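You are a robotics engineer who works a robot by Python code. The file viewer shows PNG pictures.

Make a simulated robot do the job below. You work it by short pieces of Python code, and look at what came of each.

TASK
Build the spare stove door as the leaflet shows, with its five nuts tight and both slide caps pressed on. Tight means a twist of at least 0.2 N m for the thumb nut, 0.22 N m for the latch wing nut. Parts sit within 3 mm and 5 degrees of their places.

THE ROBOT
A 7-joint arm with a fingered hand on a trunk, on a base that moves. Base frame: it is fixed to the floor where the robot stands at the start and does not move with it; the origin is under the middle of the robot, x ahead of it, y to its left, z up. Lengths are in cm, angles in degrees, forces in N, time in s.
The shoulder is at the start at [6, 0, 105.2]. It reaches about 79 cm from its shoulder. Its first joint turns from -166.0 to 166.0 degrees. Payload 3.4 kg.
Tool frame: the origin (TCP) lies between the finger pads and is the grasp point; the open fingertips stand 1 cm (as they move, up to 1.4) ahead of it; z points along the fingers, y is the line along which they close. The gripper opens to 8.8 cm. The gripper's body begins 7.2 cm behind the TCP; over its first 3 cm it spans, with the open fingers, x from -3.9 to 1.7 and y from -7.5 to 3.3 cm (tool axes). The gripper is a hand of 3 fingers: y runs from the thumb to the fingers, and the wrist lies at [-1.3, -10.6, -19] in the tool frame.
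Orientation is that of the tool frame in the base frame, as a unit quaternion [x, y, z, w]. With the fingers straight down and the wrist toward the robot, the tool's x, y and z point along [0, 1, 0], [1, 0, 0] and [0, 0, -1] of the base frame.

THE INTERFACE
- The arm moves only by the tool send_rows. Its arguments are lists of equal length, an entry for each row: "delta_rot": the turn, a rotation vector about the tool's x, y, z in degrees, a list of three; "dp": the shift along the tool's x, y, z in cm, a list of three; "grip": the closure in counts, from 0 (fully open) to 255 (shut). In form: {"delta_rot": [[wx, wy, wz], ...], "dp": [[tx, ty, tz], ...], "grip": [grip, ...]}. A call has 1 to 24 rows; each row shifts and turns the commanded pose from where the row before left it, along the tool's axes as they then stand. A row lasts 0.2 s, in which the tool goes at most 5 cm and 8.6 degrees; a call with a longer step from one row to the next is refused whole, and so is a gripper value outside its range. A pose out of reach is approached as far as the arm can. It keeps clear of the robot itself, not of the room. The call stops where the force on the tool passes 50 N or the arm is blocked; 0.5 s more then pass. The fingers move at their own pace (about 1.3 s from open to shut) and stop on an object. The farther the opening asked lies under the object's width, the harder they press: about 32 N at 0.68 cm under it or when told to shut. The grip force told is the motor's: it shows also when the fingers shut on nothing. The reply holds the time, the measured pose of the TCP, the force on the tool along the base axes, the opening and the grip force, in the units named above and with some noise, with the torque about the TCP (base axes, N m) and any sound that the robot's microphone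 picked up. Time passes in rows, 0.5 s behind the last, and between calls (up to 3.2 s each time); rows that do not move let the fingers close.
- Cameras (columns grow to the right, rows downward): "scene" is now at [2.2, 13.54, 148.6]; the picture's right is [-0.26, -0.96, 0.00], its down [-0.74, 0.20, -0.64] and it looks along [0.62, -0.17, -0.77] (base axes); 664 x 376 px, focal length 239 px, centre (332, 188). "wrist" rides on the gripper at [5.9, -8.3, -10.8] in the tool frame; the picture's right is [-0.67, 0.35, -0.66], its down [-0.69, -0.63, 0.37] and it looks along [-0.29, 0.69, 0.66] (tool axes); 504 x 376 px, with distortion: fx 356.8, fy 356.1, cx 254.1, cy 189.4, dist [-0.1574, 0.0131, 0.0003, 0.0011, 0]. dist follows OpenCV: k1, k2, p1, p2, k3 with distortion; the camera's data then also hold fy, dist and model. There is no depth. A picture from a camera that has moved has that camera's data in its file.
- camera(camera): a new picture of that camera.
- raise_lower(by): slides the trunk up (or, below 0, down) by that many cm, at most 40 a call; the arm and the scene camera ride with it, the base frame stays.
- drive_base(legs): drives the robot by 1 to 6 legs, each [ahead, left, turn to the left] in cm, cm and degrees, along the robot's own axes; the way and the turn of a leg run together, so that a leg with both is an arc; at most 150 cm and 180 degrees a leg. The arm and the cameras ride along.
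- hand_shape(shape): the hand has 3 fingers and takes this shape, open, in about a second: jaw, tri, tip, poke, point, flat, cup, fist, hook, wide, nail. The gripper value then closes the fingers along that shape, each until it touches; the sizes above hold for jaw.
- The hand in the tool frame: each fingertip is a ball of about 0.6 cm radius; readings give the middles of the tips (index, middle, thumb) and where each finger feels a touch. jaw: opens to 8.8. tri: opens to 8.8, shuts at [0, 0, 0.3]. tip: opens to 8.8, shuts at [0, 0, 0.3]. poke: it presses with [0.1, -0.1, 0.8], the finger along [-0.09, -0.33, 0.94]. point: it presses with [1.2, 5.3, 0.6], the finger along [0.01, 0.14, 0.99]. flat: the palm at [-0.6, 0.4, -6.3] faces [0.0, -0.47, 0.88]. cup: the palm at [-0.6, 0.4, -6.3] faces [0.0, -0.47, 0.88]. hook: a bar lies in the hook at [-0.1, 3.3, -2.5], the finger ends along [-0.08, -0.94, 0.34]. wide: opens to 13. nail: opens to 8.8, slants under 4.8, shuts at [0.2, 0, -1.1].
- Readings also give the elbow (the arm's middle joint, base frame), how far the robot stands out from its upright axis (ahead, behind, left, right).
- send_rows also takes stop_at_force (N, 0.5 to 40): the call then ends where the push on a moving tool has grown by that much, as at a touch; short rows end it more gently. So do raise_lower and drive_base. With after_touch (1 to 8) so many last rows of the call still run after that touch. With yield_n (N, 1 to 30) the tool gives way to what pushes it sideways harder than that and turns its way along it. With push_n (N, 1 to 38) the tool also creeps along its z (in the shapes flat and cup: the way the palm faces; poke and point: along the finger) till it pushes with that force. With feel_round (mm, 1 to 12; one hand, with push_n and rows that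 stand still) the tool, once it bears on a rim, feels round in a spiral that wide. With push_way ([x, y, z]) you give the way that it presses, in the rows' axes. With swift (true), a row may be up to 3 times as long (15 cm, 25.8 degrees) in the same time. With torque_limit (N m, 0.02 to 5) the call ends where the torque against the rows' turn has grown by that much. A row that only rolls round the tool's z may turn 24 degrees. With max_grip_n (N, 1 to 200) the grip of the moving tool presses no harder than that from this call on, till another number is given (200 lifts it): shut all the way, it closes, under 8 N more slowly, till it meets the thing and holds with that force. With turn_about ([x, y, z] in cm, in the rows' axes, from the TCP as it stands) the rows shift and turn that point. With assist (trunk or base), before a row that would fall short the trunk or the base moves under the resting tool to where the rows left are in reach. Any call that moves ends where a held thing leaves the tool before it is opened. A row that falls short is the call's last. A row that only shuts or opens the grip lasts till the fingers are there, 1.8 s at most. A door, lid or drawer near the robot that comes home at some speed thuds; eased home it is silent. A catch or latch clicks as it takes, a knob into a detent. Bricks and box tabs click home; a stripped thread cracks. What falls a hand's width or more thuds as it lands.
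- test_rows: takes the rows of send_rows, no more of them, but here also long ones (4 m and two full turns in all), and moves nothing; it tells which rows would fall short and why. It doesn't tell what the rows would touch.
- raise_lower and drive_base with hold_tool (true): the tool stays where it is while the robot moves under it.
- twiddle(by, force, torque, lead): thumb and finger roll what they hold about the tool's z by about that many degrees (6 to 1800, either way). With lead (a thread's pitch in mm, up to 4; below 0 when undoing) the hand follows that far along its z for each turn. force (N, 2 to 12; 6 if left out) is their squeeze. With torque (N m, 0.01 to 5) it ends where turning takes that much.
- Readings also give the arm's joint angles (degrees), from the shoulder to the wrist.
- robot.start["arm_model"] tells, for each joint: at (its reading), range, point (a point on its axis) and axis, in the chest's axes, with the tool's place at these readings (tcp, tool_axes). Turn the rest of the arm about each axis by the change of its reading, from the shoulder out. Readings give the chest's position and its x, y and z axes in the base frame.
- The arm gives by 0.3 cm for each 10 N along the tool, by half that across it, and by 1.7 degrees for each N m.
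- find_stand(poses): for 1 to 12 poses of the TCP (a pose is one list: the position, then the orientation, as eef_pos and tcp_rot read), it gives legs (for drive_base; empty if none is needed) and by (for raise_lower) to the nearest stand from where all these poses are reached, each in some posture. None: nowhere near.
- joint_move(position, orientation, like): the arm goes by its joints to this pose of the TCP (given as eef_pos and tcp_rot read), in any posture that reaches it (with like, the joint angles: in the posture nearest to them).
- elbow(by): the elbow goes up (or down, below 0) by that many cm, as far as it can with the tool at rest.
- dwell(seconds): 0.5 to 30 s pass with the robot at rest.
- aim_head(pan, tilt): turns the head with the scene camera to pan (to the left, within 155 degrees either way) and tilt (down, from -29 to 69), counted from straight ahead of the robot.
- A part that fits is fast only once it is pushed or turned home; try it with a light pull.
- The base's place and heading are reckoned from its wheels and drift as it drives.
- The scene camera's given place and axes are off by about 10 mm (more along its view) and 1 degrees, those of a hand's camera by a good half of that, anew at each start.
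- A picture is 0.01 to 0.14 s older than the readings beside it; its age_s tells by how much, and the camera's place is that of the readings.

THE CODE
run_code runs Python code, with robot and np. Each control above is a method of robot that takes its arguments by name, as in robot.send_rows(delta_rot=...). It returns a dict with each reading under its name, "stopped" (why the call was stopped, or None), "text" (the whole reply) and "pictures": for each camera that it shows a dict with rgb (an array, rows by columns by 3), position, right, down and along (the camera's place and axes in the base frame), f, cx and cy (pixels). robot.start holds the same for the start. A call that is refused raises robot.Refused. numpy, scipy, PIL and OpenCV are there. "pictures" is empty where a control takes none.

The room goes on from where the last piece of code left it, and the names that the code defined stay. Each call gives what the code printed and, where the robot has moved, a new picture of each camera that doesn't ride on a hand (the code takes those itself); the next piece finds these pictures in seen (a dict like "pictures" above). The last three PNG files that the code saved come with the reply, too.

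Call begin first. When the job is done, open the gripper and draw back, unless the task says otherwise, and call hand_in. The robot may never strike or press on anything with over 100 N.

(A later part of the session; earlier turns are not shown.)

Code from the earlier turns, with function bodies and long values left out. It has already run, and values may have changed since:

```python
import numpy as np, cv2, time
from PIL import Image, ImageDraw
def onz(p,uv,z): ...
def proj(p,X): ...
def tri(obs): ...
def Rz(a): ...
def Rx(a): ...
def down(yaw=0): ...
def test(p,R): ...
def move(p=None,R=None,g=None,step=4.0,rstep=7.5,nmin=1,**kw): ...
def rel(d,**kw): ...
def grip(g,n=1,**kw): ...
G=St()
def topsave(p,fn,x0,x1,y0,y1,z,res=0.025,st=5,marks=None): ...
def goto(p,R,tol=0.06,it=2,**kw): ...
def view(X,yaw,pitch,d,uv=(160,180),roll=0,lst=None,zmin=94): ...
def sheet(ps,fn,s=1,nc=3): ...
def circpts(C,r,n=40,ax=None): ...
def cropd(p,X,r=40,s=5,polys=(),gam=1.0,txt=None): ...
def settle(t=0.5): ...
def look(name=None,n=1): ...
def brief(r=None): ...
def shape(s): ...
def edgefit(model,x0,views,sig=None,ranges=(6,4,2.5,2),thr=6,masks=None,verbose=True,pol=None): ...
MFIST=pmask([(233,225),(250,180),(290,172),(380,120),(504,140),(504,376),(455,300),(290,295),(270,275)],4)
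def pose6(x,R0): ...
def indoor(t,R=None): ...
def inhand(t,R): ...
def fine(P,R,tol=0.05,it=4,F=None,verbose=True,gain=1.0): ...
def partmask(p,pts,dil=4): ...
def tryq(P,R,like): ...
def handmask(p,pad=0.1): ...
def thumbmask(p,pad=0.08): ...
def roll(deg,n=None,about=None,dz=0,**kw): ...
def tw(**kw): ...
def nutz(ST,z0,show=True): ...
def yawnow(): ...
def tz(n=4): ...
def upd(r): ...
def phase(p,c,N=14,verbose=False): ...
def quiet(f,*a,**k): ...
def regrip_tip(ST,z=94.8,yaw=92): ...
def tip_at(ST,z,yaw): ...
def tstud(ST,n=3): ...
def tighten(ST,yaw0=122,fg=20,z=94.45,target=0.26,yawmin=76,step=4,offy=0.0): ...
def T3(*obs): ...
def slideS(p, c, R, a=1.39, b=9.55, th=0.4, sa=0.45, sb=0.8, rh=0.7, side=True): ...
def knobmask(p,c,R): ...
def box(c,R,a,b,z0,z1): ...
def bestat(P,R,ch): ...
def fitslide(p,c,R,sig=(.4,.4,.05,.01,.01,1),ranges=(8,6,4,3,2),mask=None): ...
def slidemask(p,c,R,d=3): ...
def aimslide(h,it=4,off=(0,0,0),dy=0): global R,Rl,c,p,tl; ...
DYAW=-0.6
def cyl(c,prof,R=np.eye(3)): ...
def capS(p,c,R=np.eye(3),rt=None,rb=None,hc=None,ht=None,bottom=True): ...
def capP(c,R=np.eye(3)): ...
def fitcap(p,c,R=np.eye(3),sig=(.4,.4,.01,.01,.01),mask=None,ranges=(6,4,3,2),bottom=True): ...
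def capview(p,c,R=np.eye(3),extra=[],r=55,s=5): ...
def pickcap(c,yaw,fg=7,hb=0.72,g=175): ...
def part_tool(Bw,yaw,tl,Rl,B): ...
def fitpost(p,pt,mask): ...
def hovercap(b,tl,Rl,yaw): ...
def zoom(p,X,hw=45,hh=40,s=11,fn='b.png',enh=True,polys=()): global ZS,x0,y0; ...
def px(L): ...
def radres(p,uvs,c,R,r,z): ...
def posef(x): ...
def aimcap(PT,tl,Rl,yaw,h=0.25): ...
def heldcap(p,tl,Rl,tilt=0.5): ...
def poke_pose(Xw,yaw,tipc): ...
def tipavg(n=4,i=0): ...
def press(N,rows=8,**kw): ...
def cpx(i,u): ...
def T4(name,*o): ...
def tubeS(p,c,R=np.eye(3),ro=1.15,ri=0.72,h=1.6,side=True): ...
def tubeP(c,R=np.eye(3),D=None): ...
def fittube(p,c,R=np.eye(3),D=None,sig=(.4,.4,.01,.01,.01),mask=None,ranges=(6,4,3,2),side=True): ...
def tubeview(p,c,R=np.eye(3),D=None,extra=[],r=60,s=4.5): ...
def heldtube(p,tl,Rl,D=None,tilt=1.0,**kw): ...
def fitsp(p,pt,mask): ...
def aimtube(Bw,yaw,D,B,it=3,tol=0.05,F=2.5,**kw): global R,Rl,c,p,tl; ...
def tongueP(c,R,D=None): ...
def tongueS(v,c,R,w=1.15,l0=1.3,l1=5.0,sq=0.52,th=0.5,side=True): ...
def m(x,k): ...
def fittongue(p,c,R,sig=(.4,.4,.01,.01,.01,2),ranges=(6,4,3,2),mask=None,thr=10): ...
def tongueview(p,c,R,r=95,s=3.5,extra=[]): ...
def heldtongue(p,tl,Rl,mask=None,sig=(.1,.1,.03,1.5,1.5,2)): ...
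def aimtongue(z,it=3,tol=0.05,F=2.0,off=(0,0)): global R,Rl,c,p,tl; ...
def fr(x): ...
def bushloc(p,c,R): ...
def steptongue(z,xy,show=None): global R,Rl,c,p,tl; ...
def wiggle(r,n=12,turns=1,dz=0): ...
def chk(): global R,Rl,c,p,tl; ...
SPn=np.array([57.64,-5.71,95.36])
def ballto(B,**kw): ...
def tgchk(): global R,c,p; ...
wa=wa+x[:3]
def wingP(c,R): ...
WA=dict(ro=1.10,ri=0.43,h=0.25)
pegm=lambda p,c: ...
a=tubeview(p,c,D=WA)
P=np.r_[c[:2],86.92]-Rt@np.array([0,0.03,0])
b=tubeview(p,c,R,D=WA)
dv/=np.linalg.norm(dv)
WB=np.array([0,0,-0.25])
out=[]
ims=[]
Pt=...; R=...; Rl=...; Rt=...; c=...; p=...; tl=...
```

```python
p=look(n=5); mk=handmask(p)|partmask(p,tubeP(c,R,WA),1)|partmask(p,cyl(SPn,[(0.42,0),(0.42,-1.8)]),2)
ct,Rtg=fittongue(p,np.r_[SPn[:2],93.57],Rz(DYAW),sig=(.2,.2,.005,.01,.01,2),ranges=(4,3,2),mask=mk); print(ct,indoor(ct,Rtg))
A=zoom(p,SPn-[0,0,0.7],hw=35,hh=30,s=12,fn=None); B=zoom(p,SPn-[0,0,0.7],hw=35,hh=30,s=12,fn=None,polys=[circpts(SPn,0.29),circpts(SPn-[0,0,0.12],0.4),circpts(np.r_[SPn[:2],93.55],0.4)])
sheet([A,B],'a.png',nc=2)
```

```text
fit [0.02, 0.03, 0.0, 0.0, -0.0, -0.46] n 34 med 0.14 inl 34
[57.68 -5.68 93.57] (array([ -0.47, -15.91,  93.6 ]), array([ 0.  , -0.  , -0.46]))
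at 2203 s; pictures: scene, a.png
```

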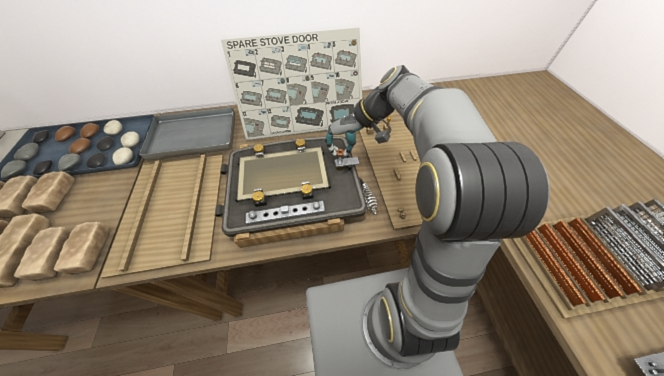

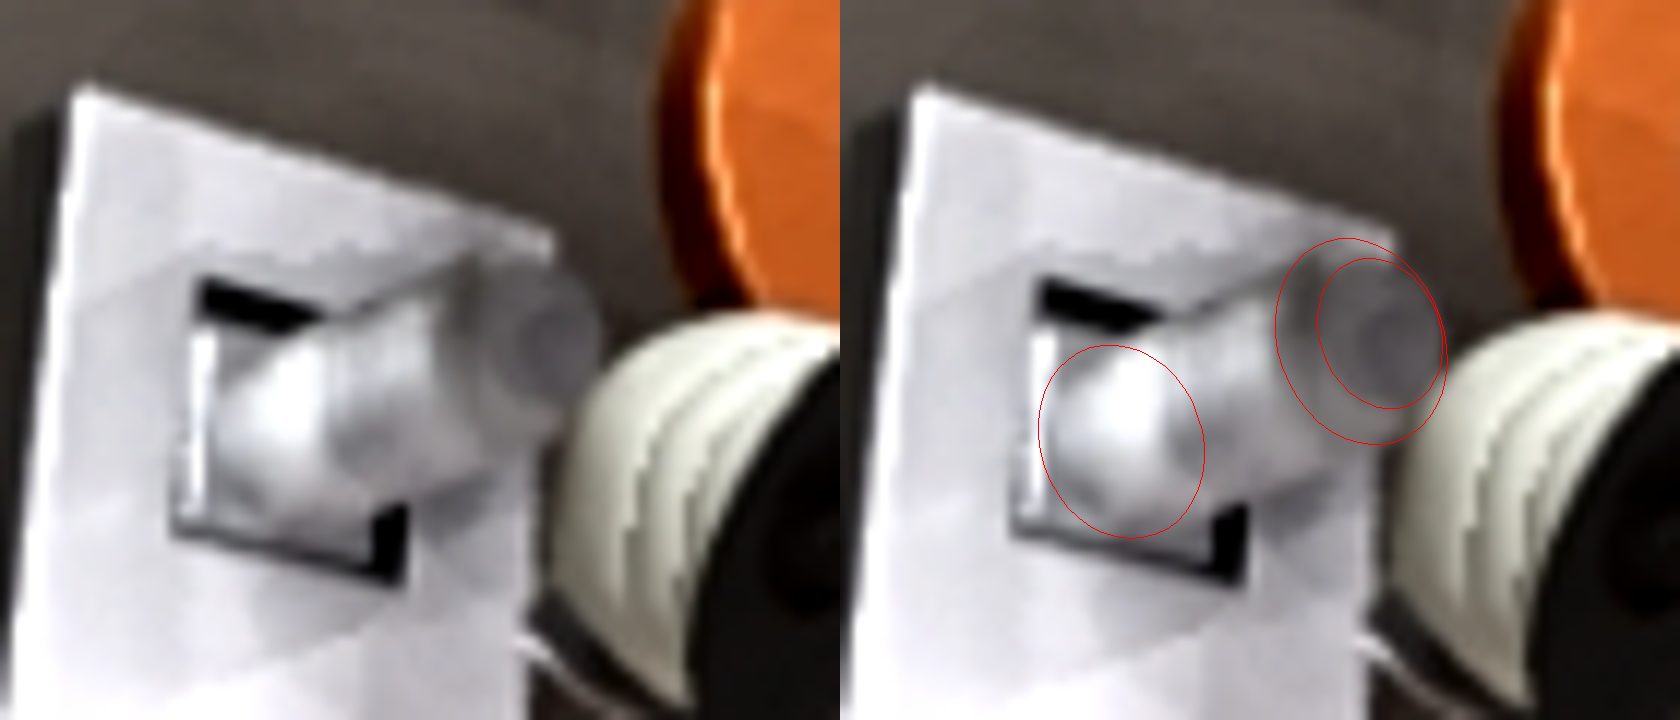

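```python
xy=SPn[:2]+[0.0,0.01]
def stepwasher(z,F=1.5):
    global tl,Rl,c,R,p
    W=np.r_[xy,z]; d=W-(G.p+G.R@(tl+Rl@WB)); r=rel(d,step=0.15,stop_at_force=F); settle(); p=look()
    mk=thumbmask(p)
    if z+0.25<SPn[2]: mk=mk|partmask(p,cyl(SPn,[(0.42,0),(0.42,z+0.25-SPn[2])]),1)
    c,R=fittube(p,G.p+G.R@tl,G.R@Rl,D=WA,sig=(.08,.08,.02,3,3),ranges=(4,3,2),mask=mk,side=False); tl,Rl=inhand(c,R); e=c+R@WB-W; print('err',e,'axis',R[:,2],G.r['mean force'],G.r['finger_gap'])
    return e,zoom(p,c,hw=45,hh=45,s=6,fn=None,polys=tubeP(c,R,WA)[:2]+[circpts(SPn,0.29)])
Pt,Rt=part_tool(np.r_[xy,SPn[2]+0.5],60,tl,Rl,WB); move(Pt,Rt,step=0.5,rstep=2)
ims=[]
for k in range(4):
    e,im=stepwasher(SPn[2]+0.2)
    if np.abs(e[:2]).max()<0.04: break
ims.append(im)
for dz in (-0.1,-0.35):
    e,im=stepwasher(SPn[2]+dz); ims.append(im)
    if np.linalg.norm(R[:2,2])>0.09: break
sheet(ims,'a.png',nc=3)
```

```text
fit [0.1, 0.01, 0.0, -0.76, -1.34] n 37 med 0.21 inl 35
err [0.16 0.   0.03] axis [-0.03  0.01  1.  ] [0.29, 0.12, 0.08] 1.61
fit [-0.03, -0.01, -0.0, -0.08, -0.83] n 37 med 0.23 inl 35
err [-0.01 -0.03  0.08] axis [-0.04  0.01  1.  ] [0.41, -0.26, -0.07] 1.52
fit [0.0, -0.02, 0.0, 0.45, -0.16] n 37 med 0.22 inl 34
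err [-0.23  0.01  0.09] axis [-0.04  0.01  1.  ] [0.18, -0.32, -0.1] 1.52
fit [-0.01, -0.0, -0.0, -0.66, 2.5] n 9 med 0.4 inl 7
err [ 0.05 -0.16 -0.16] axis [0.   0.02 1.  ] [0.17, -0.13, -0.23] 0.15
at 2212 s; pictures: scene, a.png
```

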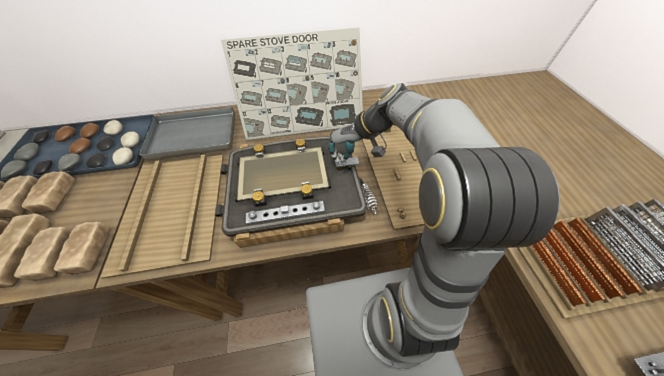

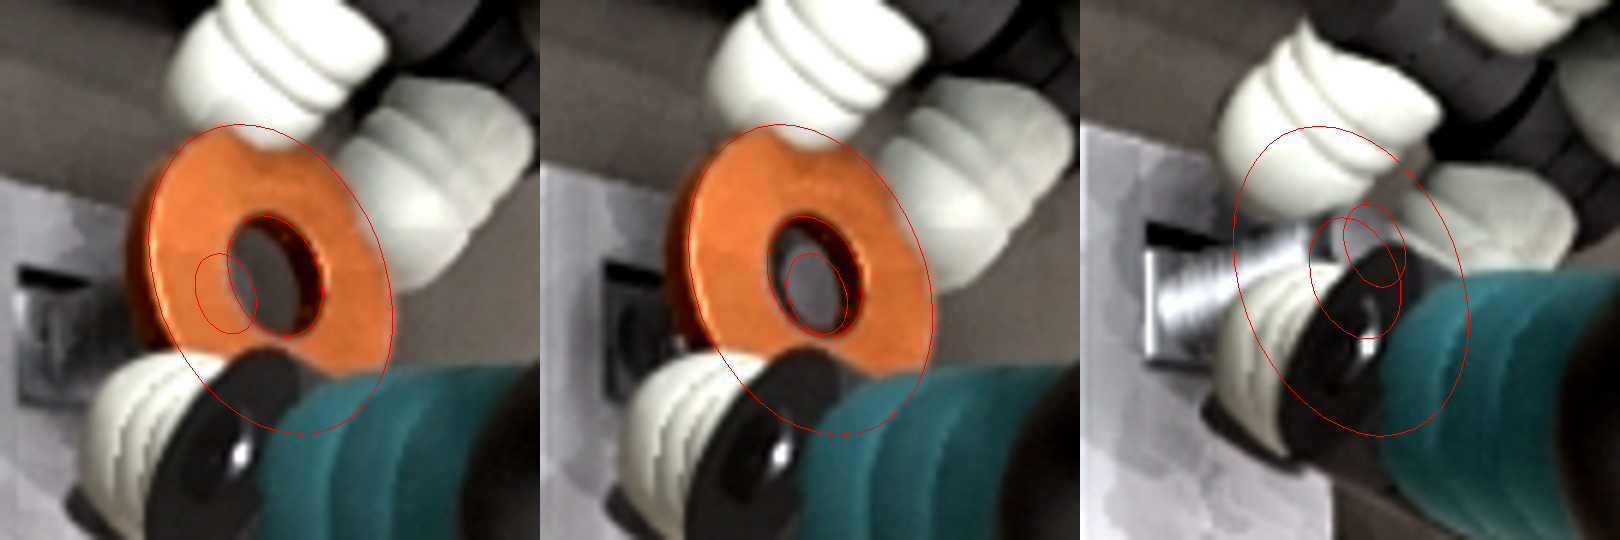

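```python
grip(150); rel([0,0,7],step=1); p=look(n=2); Image.fromarray(cv2.resize(p['rgb'],None,fx=2,fy=2,interpolation=cv2.INTER_CUBIC)).save('a.png'); brief()
```

```text
p [ 57.67  -5.91 102.28] | ft_force: [-0.2, 0.5, -0.8] | mean force: [-0.02, 0.22, -0.36] | torque: [0.02, 0.01, 0.01] | finger_gap: 3.54 | finger_force: 0.1 | fingertips: [[0.79, 2.34, 0.39], [-0.66, 2.38, 0.26], [0.01, -2.52, 0.26]] | joint angles: [4.5, 2.4, -5.5, 102.0, 40.9, 65.5, -83.8]
at 2216 s; pictures: scene, a.png
```

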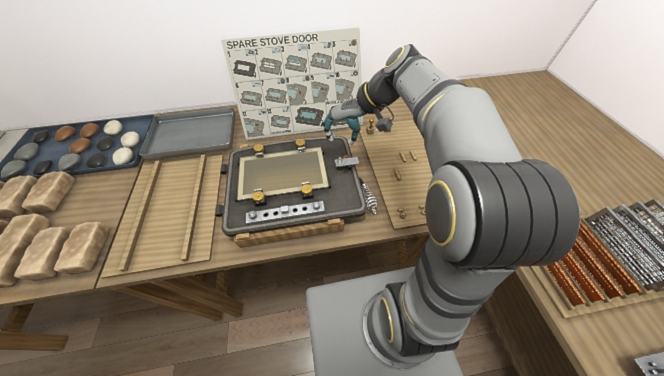

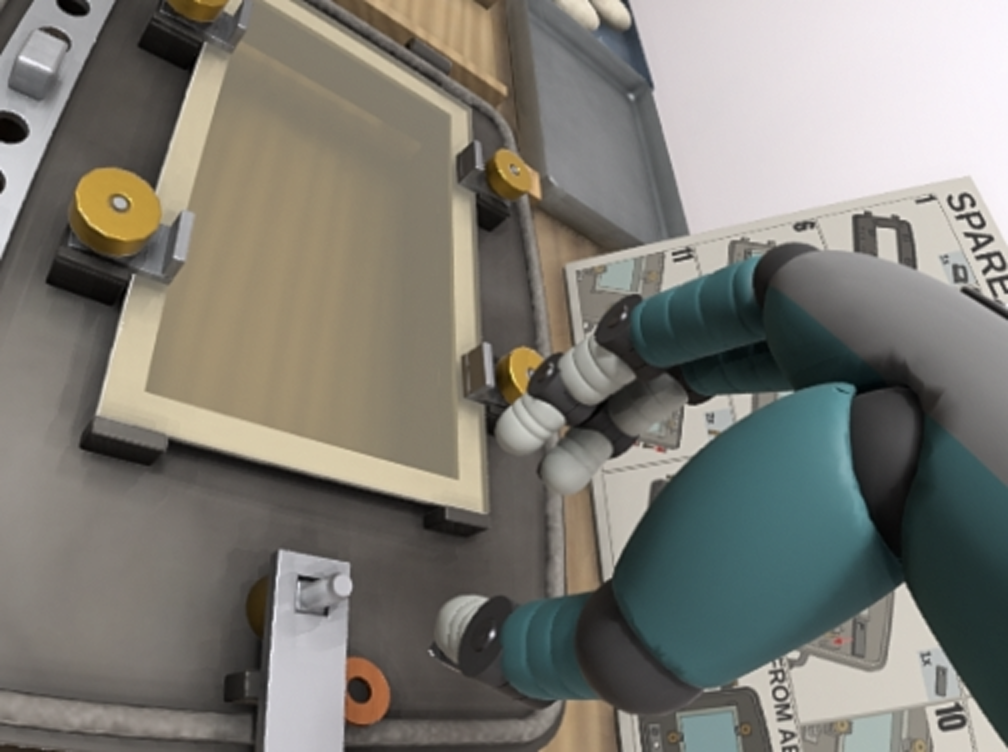

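```python
w0=onz(p,(362/2,690/2),91.65); print(w0)
shape('fist'); WV2=[]
view(w0,55,20,19,uv=(160,180),lst=WV2,zmin=96)
view(w0,100,0,19,uv=(160,180),lst=WV2,zmin=95.8)
view(w0,10,30,19,uv=(160,180),lst=WV2,zmin=96)
sheet([cropd(v,w0,75,4,[],0.8) for v in WV2],'a.png',nc=3)
```

```text
[60.61 -8.05 91.65]
0 [60.61 -8.05 91.65] 55 20 [ 63.48 -11.31  96.73] [0.3, 24.3, -7.6, 78.6, 18.9, 70.0, -66.8]
1 [60.61 -8.05 91.65] 100 0 [ 65.16 -10.19  96.23] [14.5, 42.4, 5.2, 56.1, 31.6, 94.9, -110.6]
2 [60.61 -8.05 91.65] 10 30 [ 61.02 -12.28  97.03] [-7.3, 21.9, -15.0, 81.5, 7.5, 70.7, -17.9]
at 2226 s; pictures: scene, a.png
```

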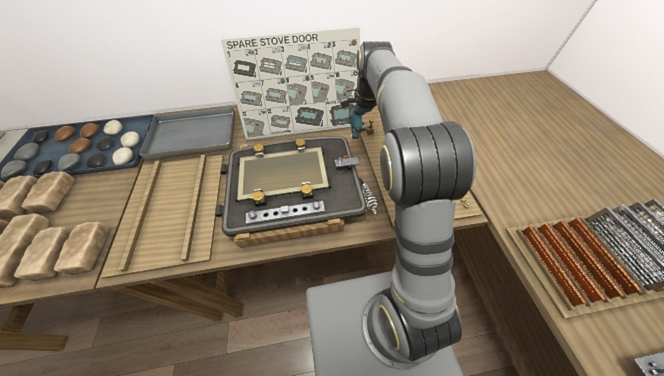

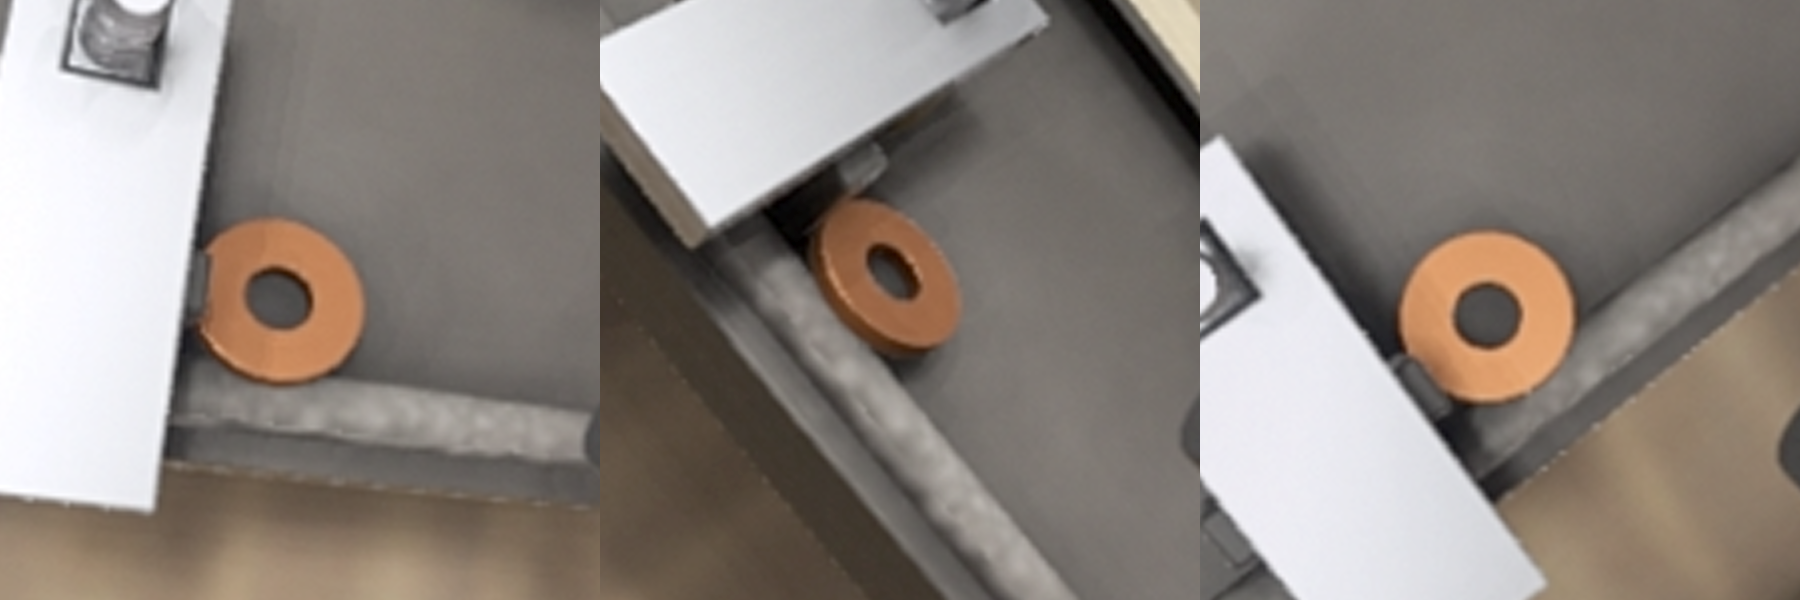

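```python
vs=WV2
obs=[]
for k,(v,u) in enumerate(zip(vs,[(279,297),(893-600,271),(1488-1200,316)])):
    uv=proj(v,w0); obs.append((v,np.array([int(uv[0]),int(uv[1])])+(np.array(u)-300)/4))
c0=tri(obs); print(c0); c0=c0[0]
best_=None
for t0 in (-10,-20):
    R0=Rx(t0)
    x=edgefit(lambda x,k:tubeS(vs[k],c0+x[:3],pose6(np.r_[x,0],R0),side=False,**WA),np.zeros(5),vs,masks=[MFIST]*3,thr=10,ranges=(4,3,2,1.5),sig=[.3]*3+[10,10])
    cw=c0+x[:3]; Rw=pose6(np.r_[x,0],R0); print(cw,Rw[:,2])
print([np.round(cw+Rw@np.array([1.1*np.cos(a),1.1*np.sin(a),-0.25]),2) for a in np.radians([0,90,180,270])])
sheet([cropd(v,w0,50,6,tubeP(cw,Rw,WA),0.8) for v in WV2],'a.png',nc=3)
topsave(WV2[0],'b.png',55,68,-12,0,91.9,res=0.015,st=1)
```

```text
(array([60.26, -8.06, 91.96]), [0.9, 0.8, 1.2])
fit [0.01, -0.04, -0.02, -6.07, -1.45] n 142 med 0.39 inl 136
[60.27 -8.1  91.93] [-0.02  0.28  0.96]
fit [0.01, -0.04, -0.02, 3.85, -1.48] n 142 med 0.39 inl 138
[60.27 -8.1  91.93] [-0.02  0.28  0.96]
[array([61.38, -8.17, 91.72]), array([60.29, -7.11, 91.39]), array([59.18, -8.17, 91.66]), array([60.27, -9.23, 92.  ])]
at 2226 s; pictures: a.png, b.png
```

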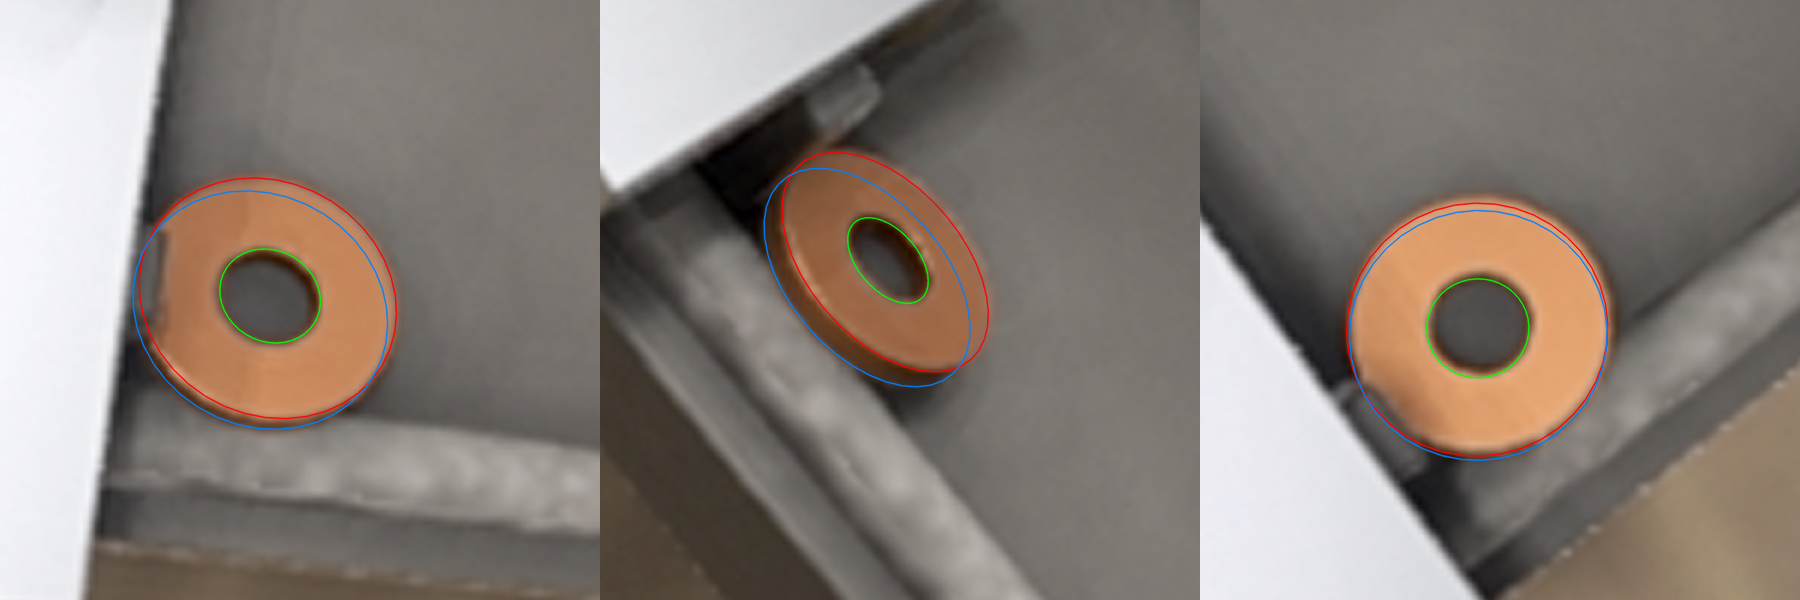

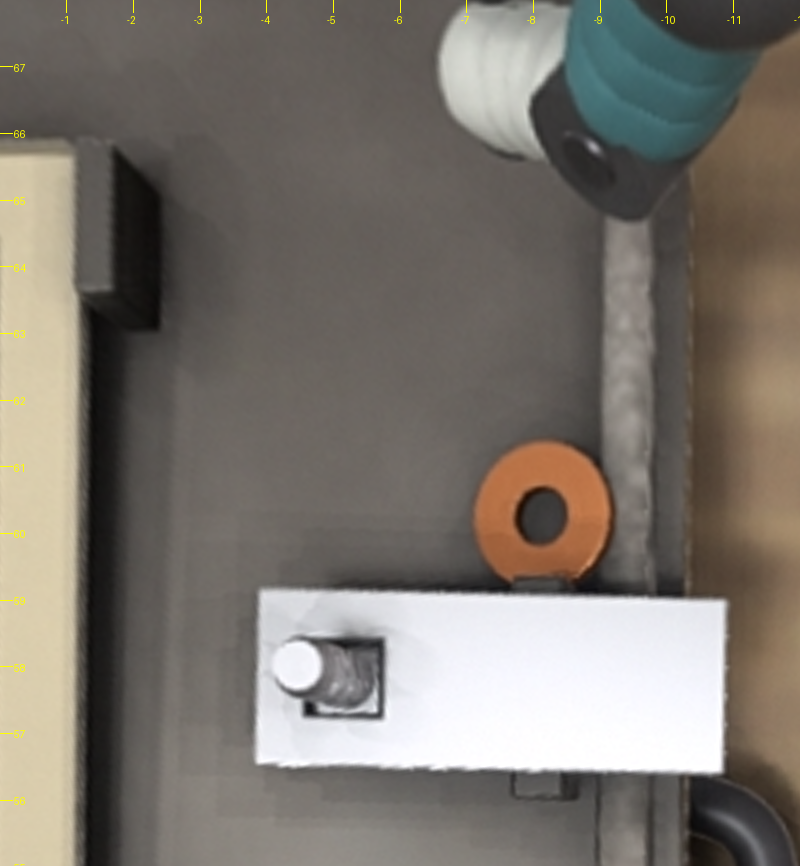

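```python
move(np.array([61,-8.5,99]),down(85),step=2); shape('poke'); Rt=down(85); settle(); TC=tipavg(4); print(TC,G.q)
B=cw+Rw@[0,0,0.42]; print(B)
ballto(B+[0,0,2.5],step=1.5); settle(); TC=tipavg(4); ballto(B+[0,0,0.7],step=0.4,stop_at_force=2); settle(); fine(B+[0,0,0.6]-Rt@TC,Rt,it=2,tol=0.06)
r=rel([0,0,-0.9],step=0.08,stop_at_force=1.5); settle(); brief(); print('ball',G.p+G.R@tipavg(2)-B)
p=look(); Image.fromarray(cropd(p,cw,100,4,tubeP(cw,Rw,WA)[:1],0.8)).save('a.png')
```

```text
[ 0.19 -0.01  0.3 ] [  10.5   22.9   -1.7   80.9   37.9   82.9 -103.9]
[60.26 -7.98 92.34]
fine 1 err [-0.06  0.01  0.12] 0.28
STOPPED: stopped in row 12: the force on the tool changed by as much as was asked; the commanded pose now lies on the row's line, as far along as the tool got
p [60.45 -8.02 92.58] | ft_force: [0.5, 0.7, 1.4] | mean force: [1.7, -0.58, 2.18] | torque: [0.04, 0.0, 0.0] | finger_gap: 0.0 | finger_force: 0.1 | fingertips: [[0.25, 0.11, 0.31], [-0.8, -0.3, -3.95], [0.57, -0.3, -3.48]] | touch: [[0.34, 0.21, 0.7], -, -] | joint angles: [10.5, 24.8, -0.8, 90.1, 38.7, 73.8, -109.8]
ball [-0.05  0.1  -0.06]
at 2247 s; pictures: scene, a.png
```

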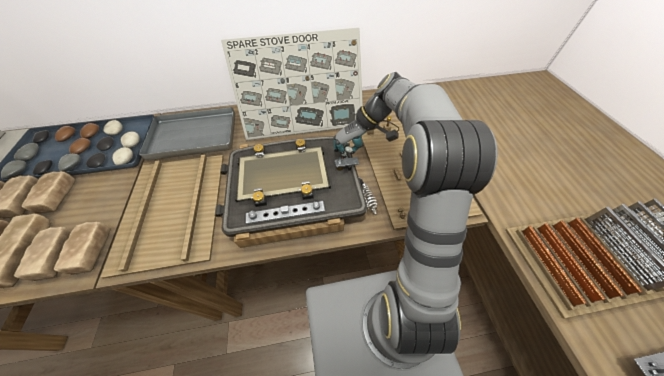

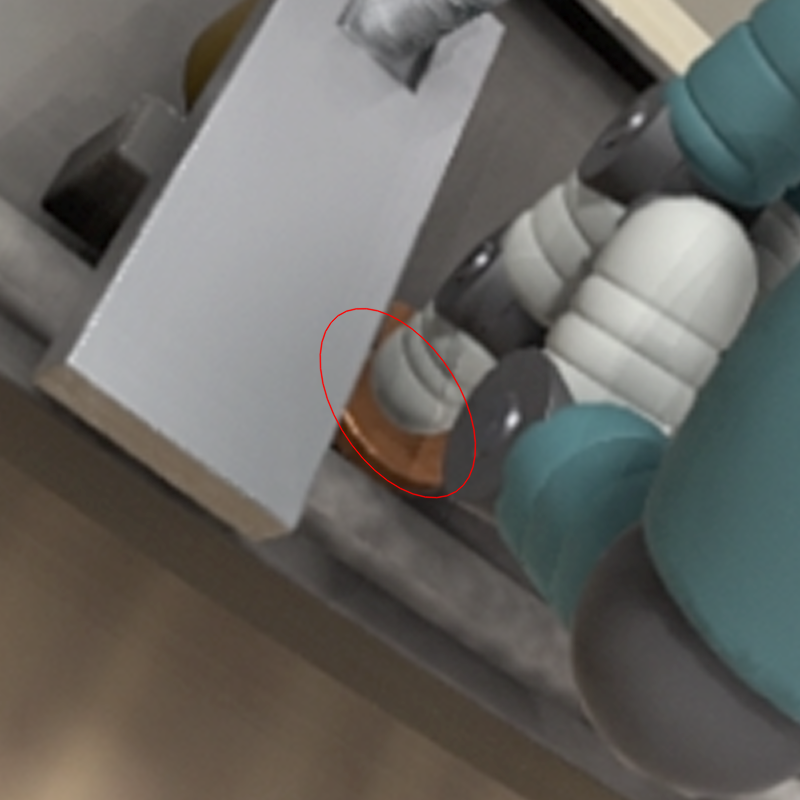

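```python
def drag(d,step=0.25,N=2):
    d=np.array(d,float); n=int(np.ceil(np.linalg.norm(d)/step)); dp=(G.R.T@d/n).tolist()
    r=upd(robot.send_rows(delta_rot=[[0,0,0]]*n,dp=[dp]*n,grip=[G.g]*n,push_n=N,push_way=(G.R.T@[0,0,-1.]).tolist())); print(G.p,G.F,r['stopped']); return r
drag([0.6,0.8,0],step=0.1); drag([3.8,1.4,0],step=0.25)
rel([0,0,4],step=0.8); settle(); p=look(n=2)
cw,Rw=fittube(p,np.r_[(G.p+G.R@TC)[:2],91.66],D=WA,sig=(.5,.5,.01,.01,.01),ranges=(10,8,6,4,3,2),mask=np.zeros((376,504),bool),side=False); print(cw)
Image.fromarray(cropd(p,cw,130,3,tubeP(cw,Rw,WA),0.8)).save('a.png')
```

```text
[60.93 -7.33 92.2 ] [ 0.7 -1.1  1.6] None
[64.81 -6.01 92.3 ] [ 0.4 -0.2  3.6] None
fit [0.07, 0.39, 0.0, 0.0, -0.0] n 48 med 0.14 inl 48
[64.83 -5.48 91.66]
at 2256 s; pictures: scene, a.png
```

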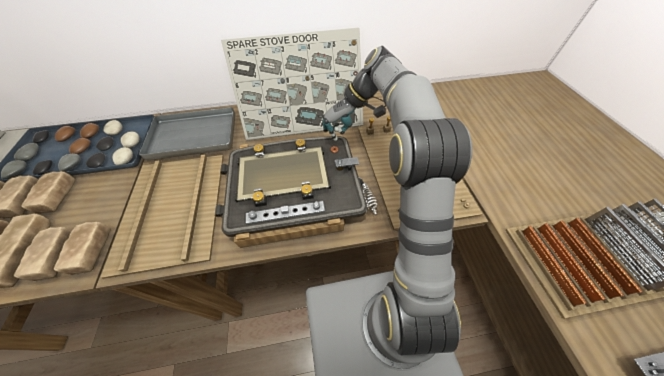

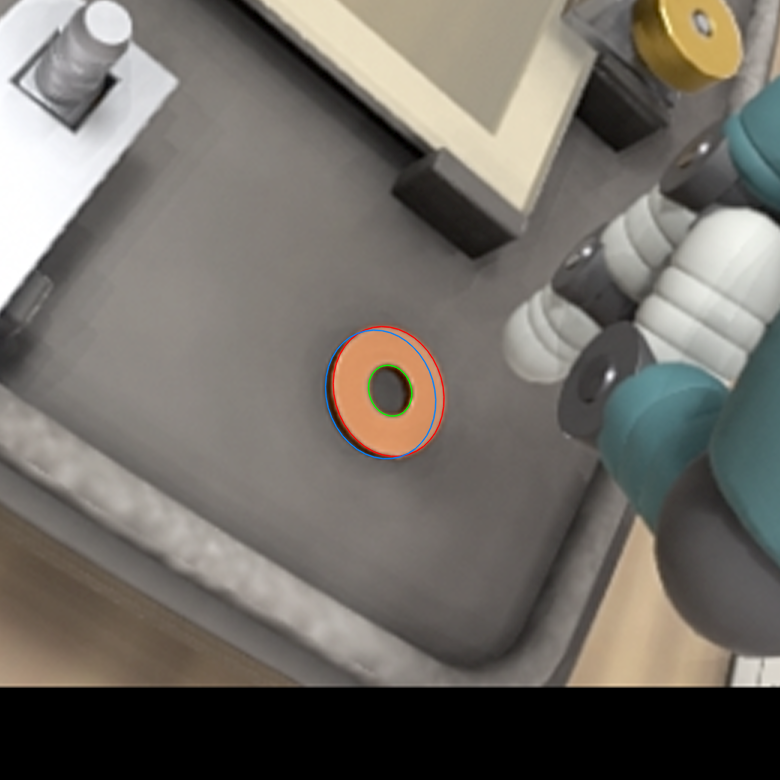

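```python
rel([0,0,2],step=1); shape('nail'); grip(155); Rt=down(30)@Rx(-1.2)
MID=np.array([0.16,-0.03,-0.8])
P=cw-Rt@MID; P[2]=93.5; goto(P,Rt,step=1.5,it=1); p=look(n=2); print(G.q)
nm=np.zeros((376,504),bool)
cw,_=fittube(p,cw,D=WA,ranges=(6,4,3,2),mask=handmask(p),side=False); a=tubeview(p,cw,D=WA,r=80,s=3.5)
P=cw-Rt@MID; P[2]=91.7; move(P,Rt,step=0.4,stop_at_force=2); settle(); fine(P,Rt,it=2,tol=0.06,F=2)
p=look(); cw,_=fittube(p,cw,D=WA,ranges=(4,3,2),mask=handmask(p),side=False); print('in tool',G.R.T@(cw-G.p),tipavg(3,0),tipavg(3,2))
r=rel([0,0,-1.1],step=0.1,stop_at_force=2.5); settle(); brief()
p=look(); cw,_=fittube(p,cw,D=WA,ranges=(4,3,2),mask=handmask(p),side=False); print('in tool',G.R.T@(cw-G.p))
sheet([a,tubeview(p,cw,D=WA,r=80,s=3.5)],'a.png',nc=2)
```

```text
[ -1.3  12.9  -4.8 105.5  39.1  34.2 -60.2]
fit [-0.0, -0.0, 0.0, -0.0, -0.0] n 44 med 0.12 inl 44
fine 0 err [-0.01 -0.06 -0.01] 0.18
fit [-0.01, -0.03, 0.0, -0.0, -0.0] n 45 med 0.2 inl 45
in tool [ 0.2  -0.04  0.04] [ 0.12  2.39 -0.98] [ 0.11 -2.42 -1.19]
STOPPED: stopped in row 11: the force on the tool changed by as much as was asked; the commanded pose now lies on the row's line, as far along as the tool got
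p [64.97 -5.55 90.93] | ft_force: [0.7, 0.2, 1.0] | mean force: [0.06, -0.04, 1.01] | torque: [-0.01, 0.01, -0.01] | finger_gap: 3.48 | finger_force: 0.1 | fingertips: [[0.08, 2.47, -1.04], [-0.8, -0.3, -3.95], [0.07, -2.45, -1.08]] | touch: [-, -, [-0.13, -2.11, -0.53]] | joint angles: [-0.2, 15.2, -3.4, 107.5, 42.5, 30.4, -64.4]
fit [0.08, 0.11, 0.0, -0.0, -0.0] n 48 med 0.21 inl 48
in tool [ 0.11 -0.   -0.69]
at 2274 s; pictures: scene, a.png
```

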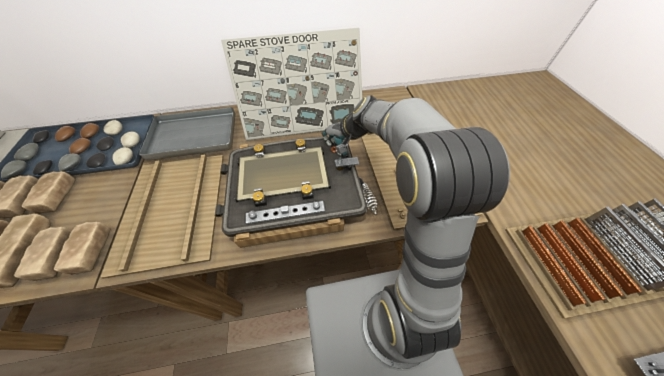

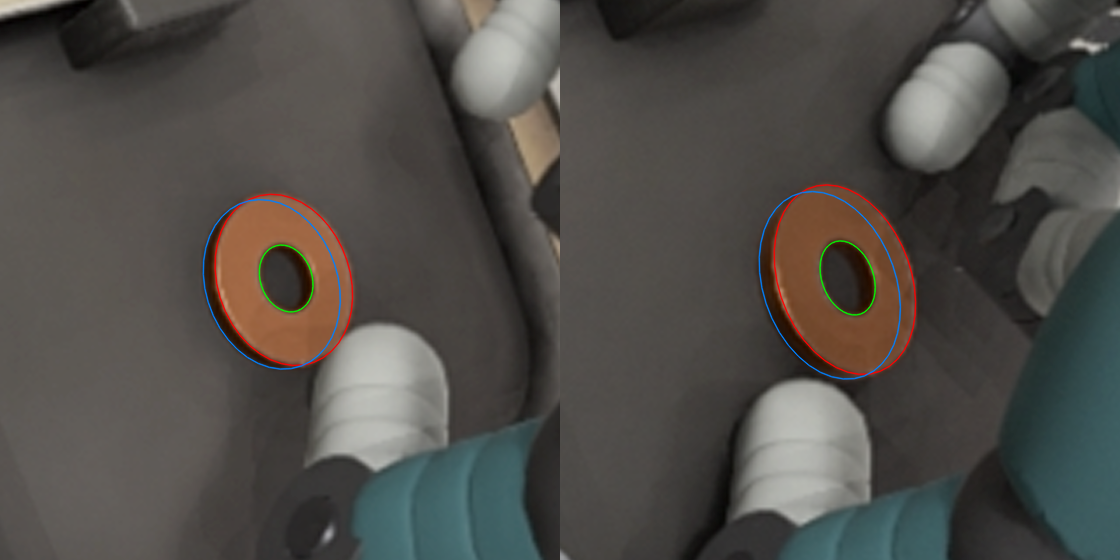

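```python
r=upd(robot.send_rows(delta_rot=[[0,0,0]]*3,dp=[[0,0,0]]*3,grip=[155]*3,push_n=3.5)); brief()
r=upd(robot.send_rows(delta_rot=[[0,0,0]]*3,dp=[[0,0,0]]*3,grip=[255]*3,push_n=3.5,max_grip_n=5)); G.g=255; brief()
p=look(); c,R=fittube(p,cw,D=WA,sig=(.2,.2,.03,2,2),ranges=(6,4,3,2),mask=handmask(p),side=False); a=tubeview(p,c,R,D=WA,r=70,s=4); tl,Rl=inhand(c,R); print(tl,Rl[:,2])
rel([0,0,0.9],step=0.45); settle(); brief()
p=look(n=2); c,R=fittube(p,G.p+G.R@tl,G.R@Rl,D=WA,sig=(.1,.1,.15,6,6),ranges=(6,4,3,2),mask=handmask(p),side=False); tl,Rl=inhand(c,R); print(tl,Rl[:,2])
sheet([a,tubeview(p,c,R,D=WA,r=70,s=4)],'a.png',nc=2)
```

```text
p [64.97 -5.61 90.87] | ft_force: [-0.3, 0.3, 2.1] | mean force: [0.2, 0.03, 2.53] | torque: [0.02, 0.02, -0.03] | finger_gap: 3.52 | finger_force: 0.1 | fingertips: [[0.19, 2.3, -1.04], [-0.8, -0.3, -3.95], [0.09, -2.42, -1.2]] | touch: [[0.32, 2.07, -0.43], -, [0.06, -2.35, -0.52]] | joint angles: [-0.1, 15.3, -3.4, 107.5, 42.6, 30.4, -64.4] | joints allow a turn about the tool's z of: [20.0, -110.0]
p [64.92 -5.55 90.82] | ft_force: [0.1, 0.2, 3.8] | mean force: [-0.02, -0.22, 3.3] | torque: [-0.02, -0.03, 0.0] | finger_gap: 1.8 | finger_force: 4.6 | fingertips: [[0.22, 1.3, -1.11], [-0.58, -0.2, -4.09], [0.17, -1.7, -1.18]] | touch: [[0.14, 0.97, -0.71], -, [0.09, -1.3, -0.74]] | joint angles: [-0.1, 15.3, -3.3, 107.6, 42.6, 30.4, -64.5] | joints allow a turn about the tool's z of: [20.0, -110.0]
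fit [-0.19, -0.11, -0.0, -0.03, -0.51] n 31 med 0.18 inl 31
[ 0.14 -0.15 -0.77] [ 0.    0.01 -1.  ]
p [64.96 -5.46 91.55] | ft_force: [0.2, 0.3, -0.2] | mean force: [-0.39, -0.01, -0.34] | torque: [0.06, -0.04, 0.01] | finger_gap: 1.61 | finger_force: 4.7 | fingertips: [[0.19, 1.31, -1.03], [-0.79, -0.29, -4.64], [0.22, -1.64, -1.2]] | touch: [[0.08, 1.04, -0.48], -, [0.19, -1.13, -0.63]] | joint angles: [-0.6, 14.6, -3.7, 107.0, 41.3, 31.3, -62.9]
fit [-0.01, 0.03, -0.07, 0.5, 1.2] n 30 med 0.13 inl 30
[ 0.17 -0.14 -0.7 ] [-0.02  0.03 -1.  ]
at 2279 s; pictures: scene, a.png
```

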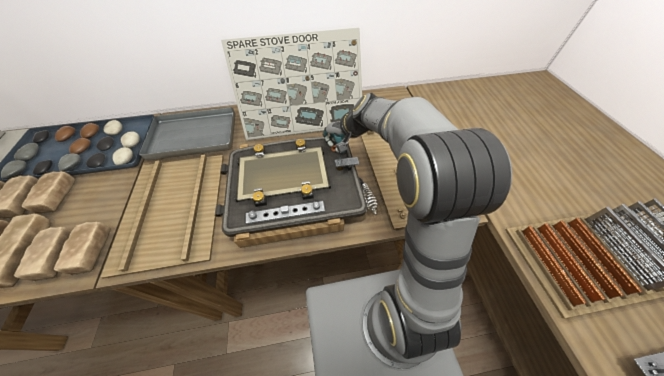

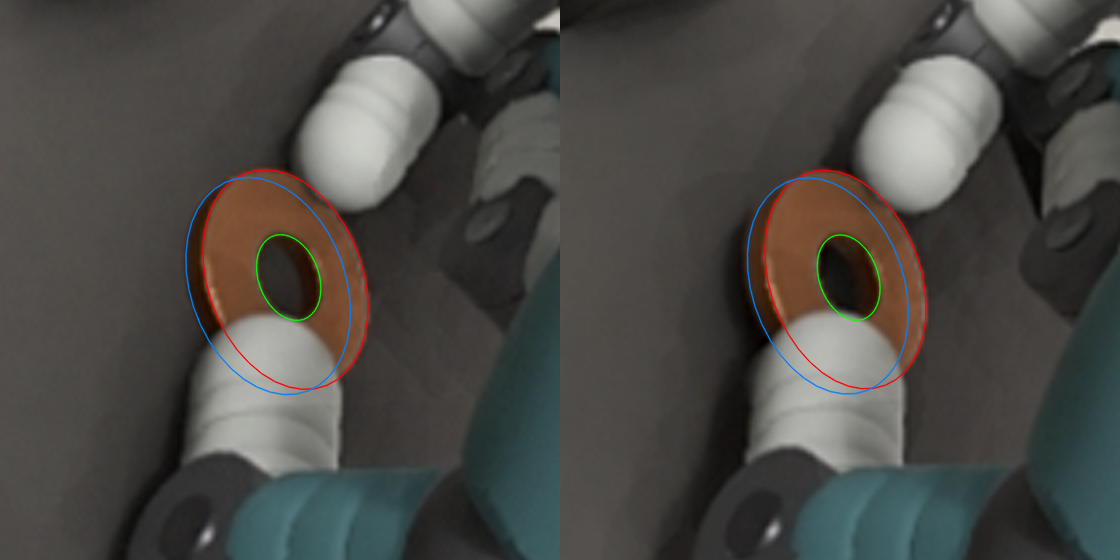

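```python
def washfit(z=None):
    global tl,Rl,c,R,p
    p=look(); mk=handmask(p)
    if z is not None and z+0.25<SPn[2]: mk=mk|partmask(p,cyl(SPn,[(0.42,0),(0.42,z+0.25-SPn[2])]),1)
    c,R=fittube(p,G.p+G.R@tl,G.R@Rl,D=WA,sig=(.06,.06,.04,4,4),ranges=(4,3,2),mask=mk,side=False); tl,Rl=inhand(c,R)
    return c+R@WB
move(G.p+[0,0,5.3],G.R,step=0.9)
Pt,Rt=part_tool(np.r_[xy,SPn[2]+1.9],30,tl,Rl,WB); move(Pt,Rt,step=1.0,rstep=2); settle(); b=washfit(); print(tl,Rl[:,2],b-SPn,G.q)
mk=handmask(p)|partmask(p,tubeP(c,R,WA),1)|partmask(p,cyl(SPn,[(0.42,0),(0.42,-1.8)]),2)
ct,Rtg=fittongue(p,np.r_[SPn[:2],93.57],Rz(DYAW),sig=(.2,.2,.005,.01,.01,2),ranges=(4,3,2),mask=mk); print('tongue',ct,indoor(ct,Rtg))
A=zoom(p,SPn-[0,0,0.4],hw=45,hh=45,s=6,fn=None,polys=[circpts(SPn,0.29),circpts(np.r_[SPn[:2],93.55],0.4)])
def descend(zs,gain=0.8):
    b=c+R@WB
    for z in zs:
        d=np.r_[gain*(xy-b[:2]),min(SPn[2]+z-b[2],-0.08)]; rel(d,step=0.3); settle(); b=washfit(); print(z,'err',b-np.r_[xy,SPn[2]],tl,R[:2,2])
    return b
b=descend((1.45,1.1,0.8,0.55,0.35,0.2))
sheet([A,zoom(p,c,hw=45,hh=45,s=6,fn=None,polys=tubeP(c,R,WA)[:2]+[circpts(SPn,0.29)])],'a.png',nc=2)
```

```text
fit [-0.01, 0.0, -0.01, 1.58, 0.11] n 31 med 0.23 inl 31
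[ 0.18 -0.15 -0.69] [-0.04  0.02 -1.  ] [-0.05 -0.09  1.76] [ -2.3  -4.7  -5.7 119.9  33.2  35.6 -55.3]
fit [-0.03, 0.01, -0.0, 0.0, 0.0, -0.36] n 35 med 0.23 inl 33
tongue [57.62 -5.7  93.57] (array([ -0.52, -15.92,  93.6 ]), array([ 0.  ,  0.  , -0.36]))
fit [-0.01, 0.0, -0.01, 0.31, -0.11] n 31 med 0.21 inl 31
1.45 err [0.01 0.13 1.56] [ 0.18 -0.16 -0.68] [ 0.01 -0.03]
fit [-0.0, -0.09, -0.0, -0.15, -1.36] n 32 med 0.26 inl 31
1.1 err [ 0.01 -0.15  1.19] [ 0.11 -0.21 -0.68] [-0.02 -0.03]
fit [-0.03, 0.02, -0.02, 1.21, -0.63] n 32 med 0.24 inl 31
0.8 err [-0.08  0.08  0.72] [ 0.14 -0.22 -0.66] [-0.03 -0.05]
fit [-0.0, 0.07, -0.01, 0.7, 0.02] n 33 med 0.22 inl 32
0.55 err [-0.02 -0.03  0.48] [ 0.21 -0.19 -0.66] [-0.03 -0.06]
fit [-0.02, -0.0, -0.01, 0.25, 0.21] n 33 med 0.2 inl 33
0.35 err [-0.05 -0.06  0.42] [ 0.21 -0.21 -0.64] [-0.03 -0.07]
fit [0.15, 0.04, 0.0, -3.32, 5.79] n 30 med 0.18 inl 29
0.2 err [0.11 0.16 0.29] [ 0.17 -0.04 -0.64] [ 0.08 -0.01]
at 2294 s; pictures: scene, a.png
```

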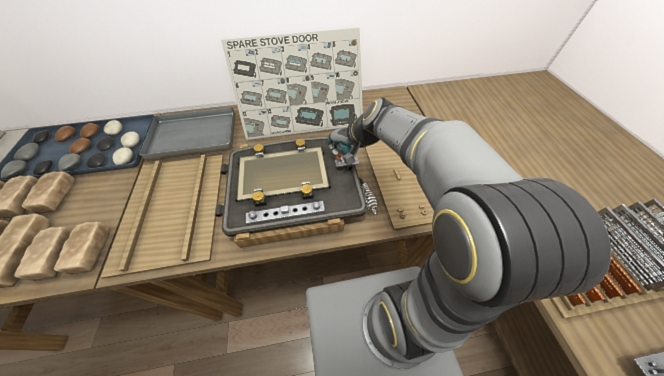

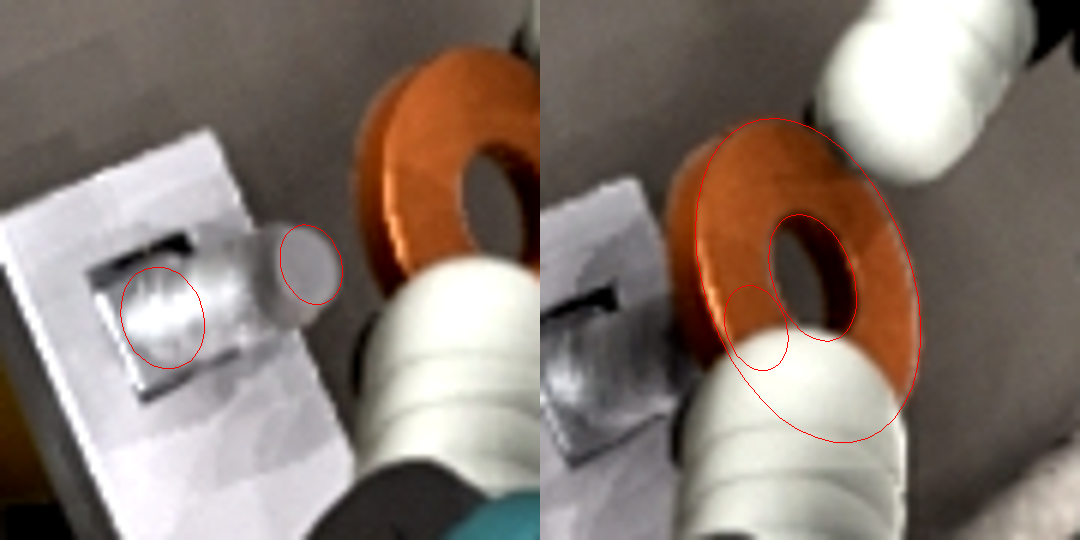

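```python
import io,contextlib
def washq(z=None):
    with contextlib.redirect_stdout(io.StringIO()): return washfit(z)
def approach(fitq,tol=0.07,tries=5,gain=0.7,ztip=None):
    ztip=SPn[2] if ztip is None else ztip
    b=fitq()
    for t in range(tries):
        if b[2]-ztip<0.6:
            rel(np.r_[gain*(xy-b[:2]),0.85-(b[2]-ztip)],step=0.3); settle(); b=fitq(); print('up',b-np.r_[xy,ztip])
        for k in range(6):
            h=b[2]-ztip; e=xy-b[:2]
            if h<0.4 and k>0 and np.linalg.norm(e)<tol: return True
            if h<0.2: break
            g=gain if np.linalg.norm(e)>0.05 else 0
            rel(np.r_[g*e,-0.16 if h>0.33 else -0.08],step=0.3); settle(); b=fitq(); print('err',b-np.r_[xy,ztip],tl,R[:2,2])
    return False
ok=approach(washq,tries=3); print(ok)
if ok:
    h=(c+R@WB)[2]-SPn[2]; r=rel([0,0,-(h+0.3)],step=0.15); settle(); b=washq(SPn[2]-0.3); print('in',b-np.r_[xy,SPn[2]],tl,R[:2,2],G.r['mean force'],G.r['finger_gap'])
sheet([zoom(p,c,hw=45,hh=45,s=8,fn=None,polys=tubeP(c,R,WA)[:2]+[circpts(SPn,0.29)])],'a.png',nc=1)
```

```text
up [ 0.06 -0.04  0.79]
err [ 0.03 -0.02  0.66] [ 0.12 -0.11 -0.63] [0.04 0.  ]
err [-0.09 -0.03  0.33] [ 0.11 -0.23 -0.63] [-0.06 -0.06]
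err [0.02 0.07 0.28] [ 0.21 -0.18 -0.62] [-0.01 -0.06]
True
in [ 0.    0.06 -0.27] [ 0.2  -0.18 -0.62] [-0.01 -0.06] [0.15, 0.15, -0.38] 1.53
at 2304 s; pictures: scene, a.png
```

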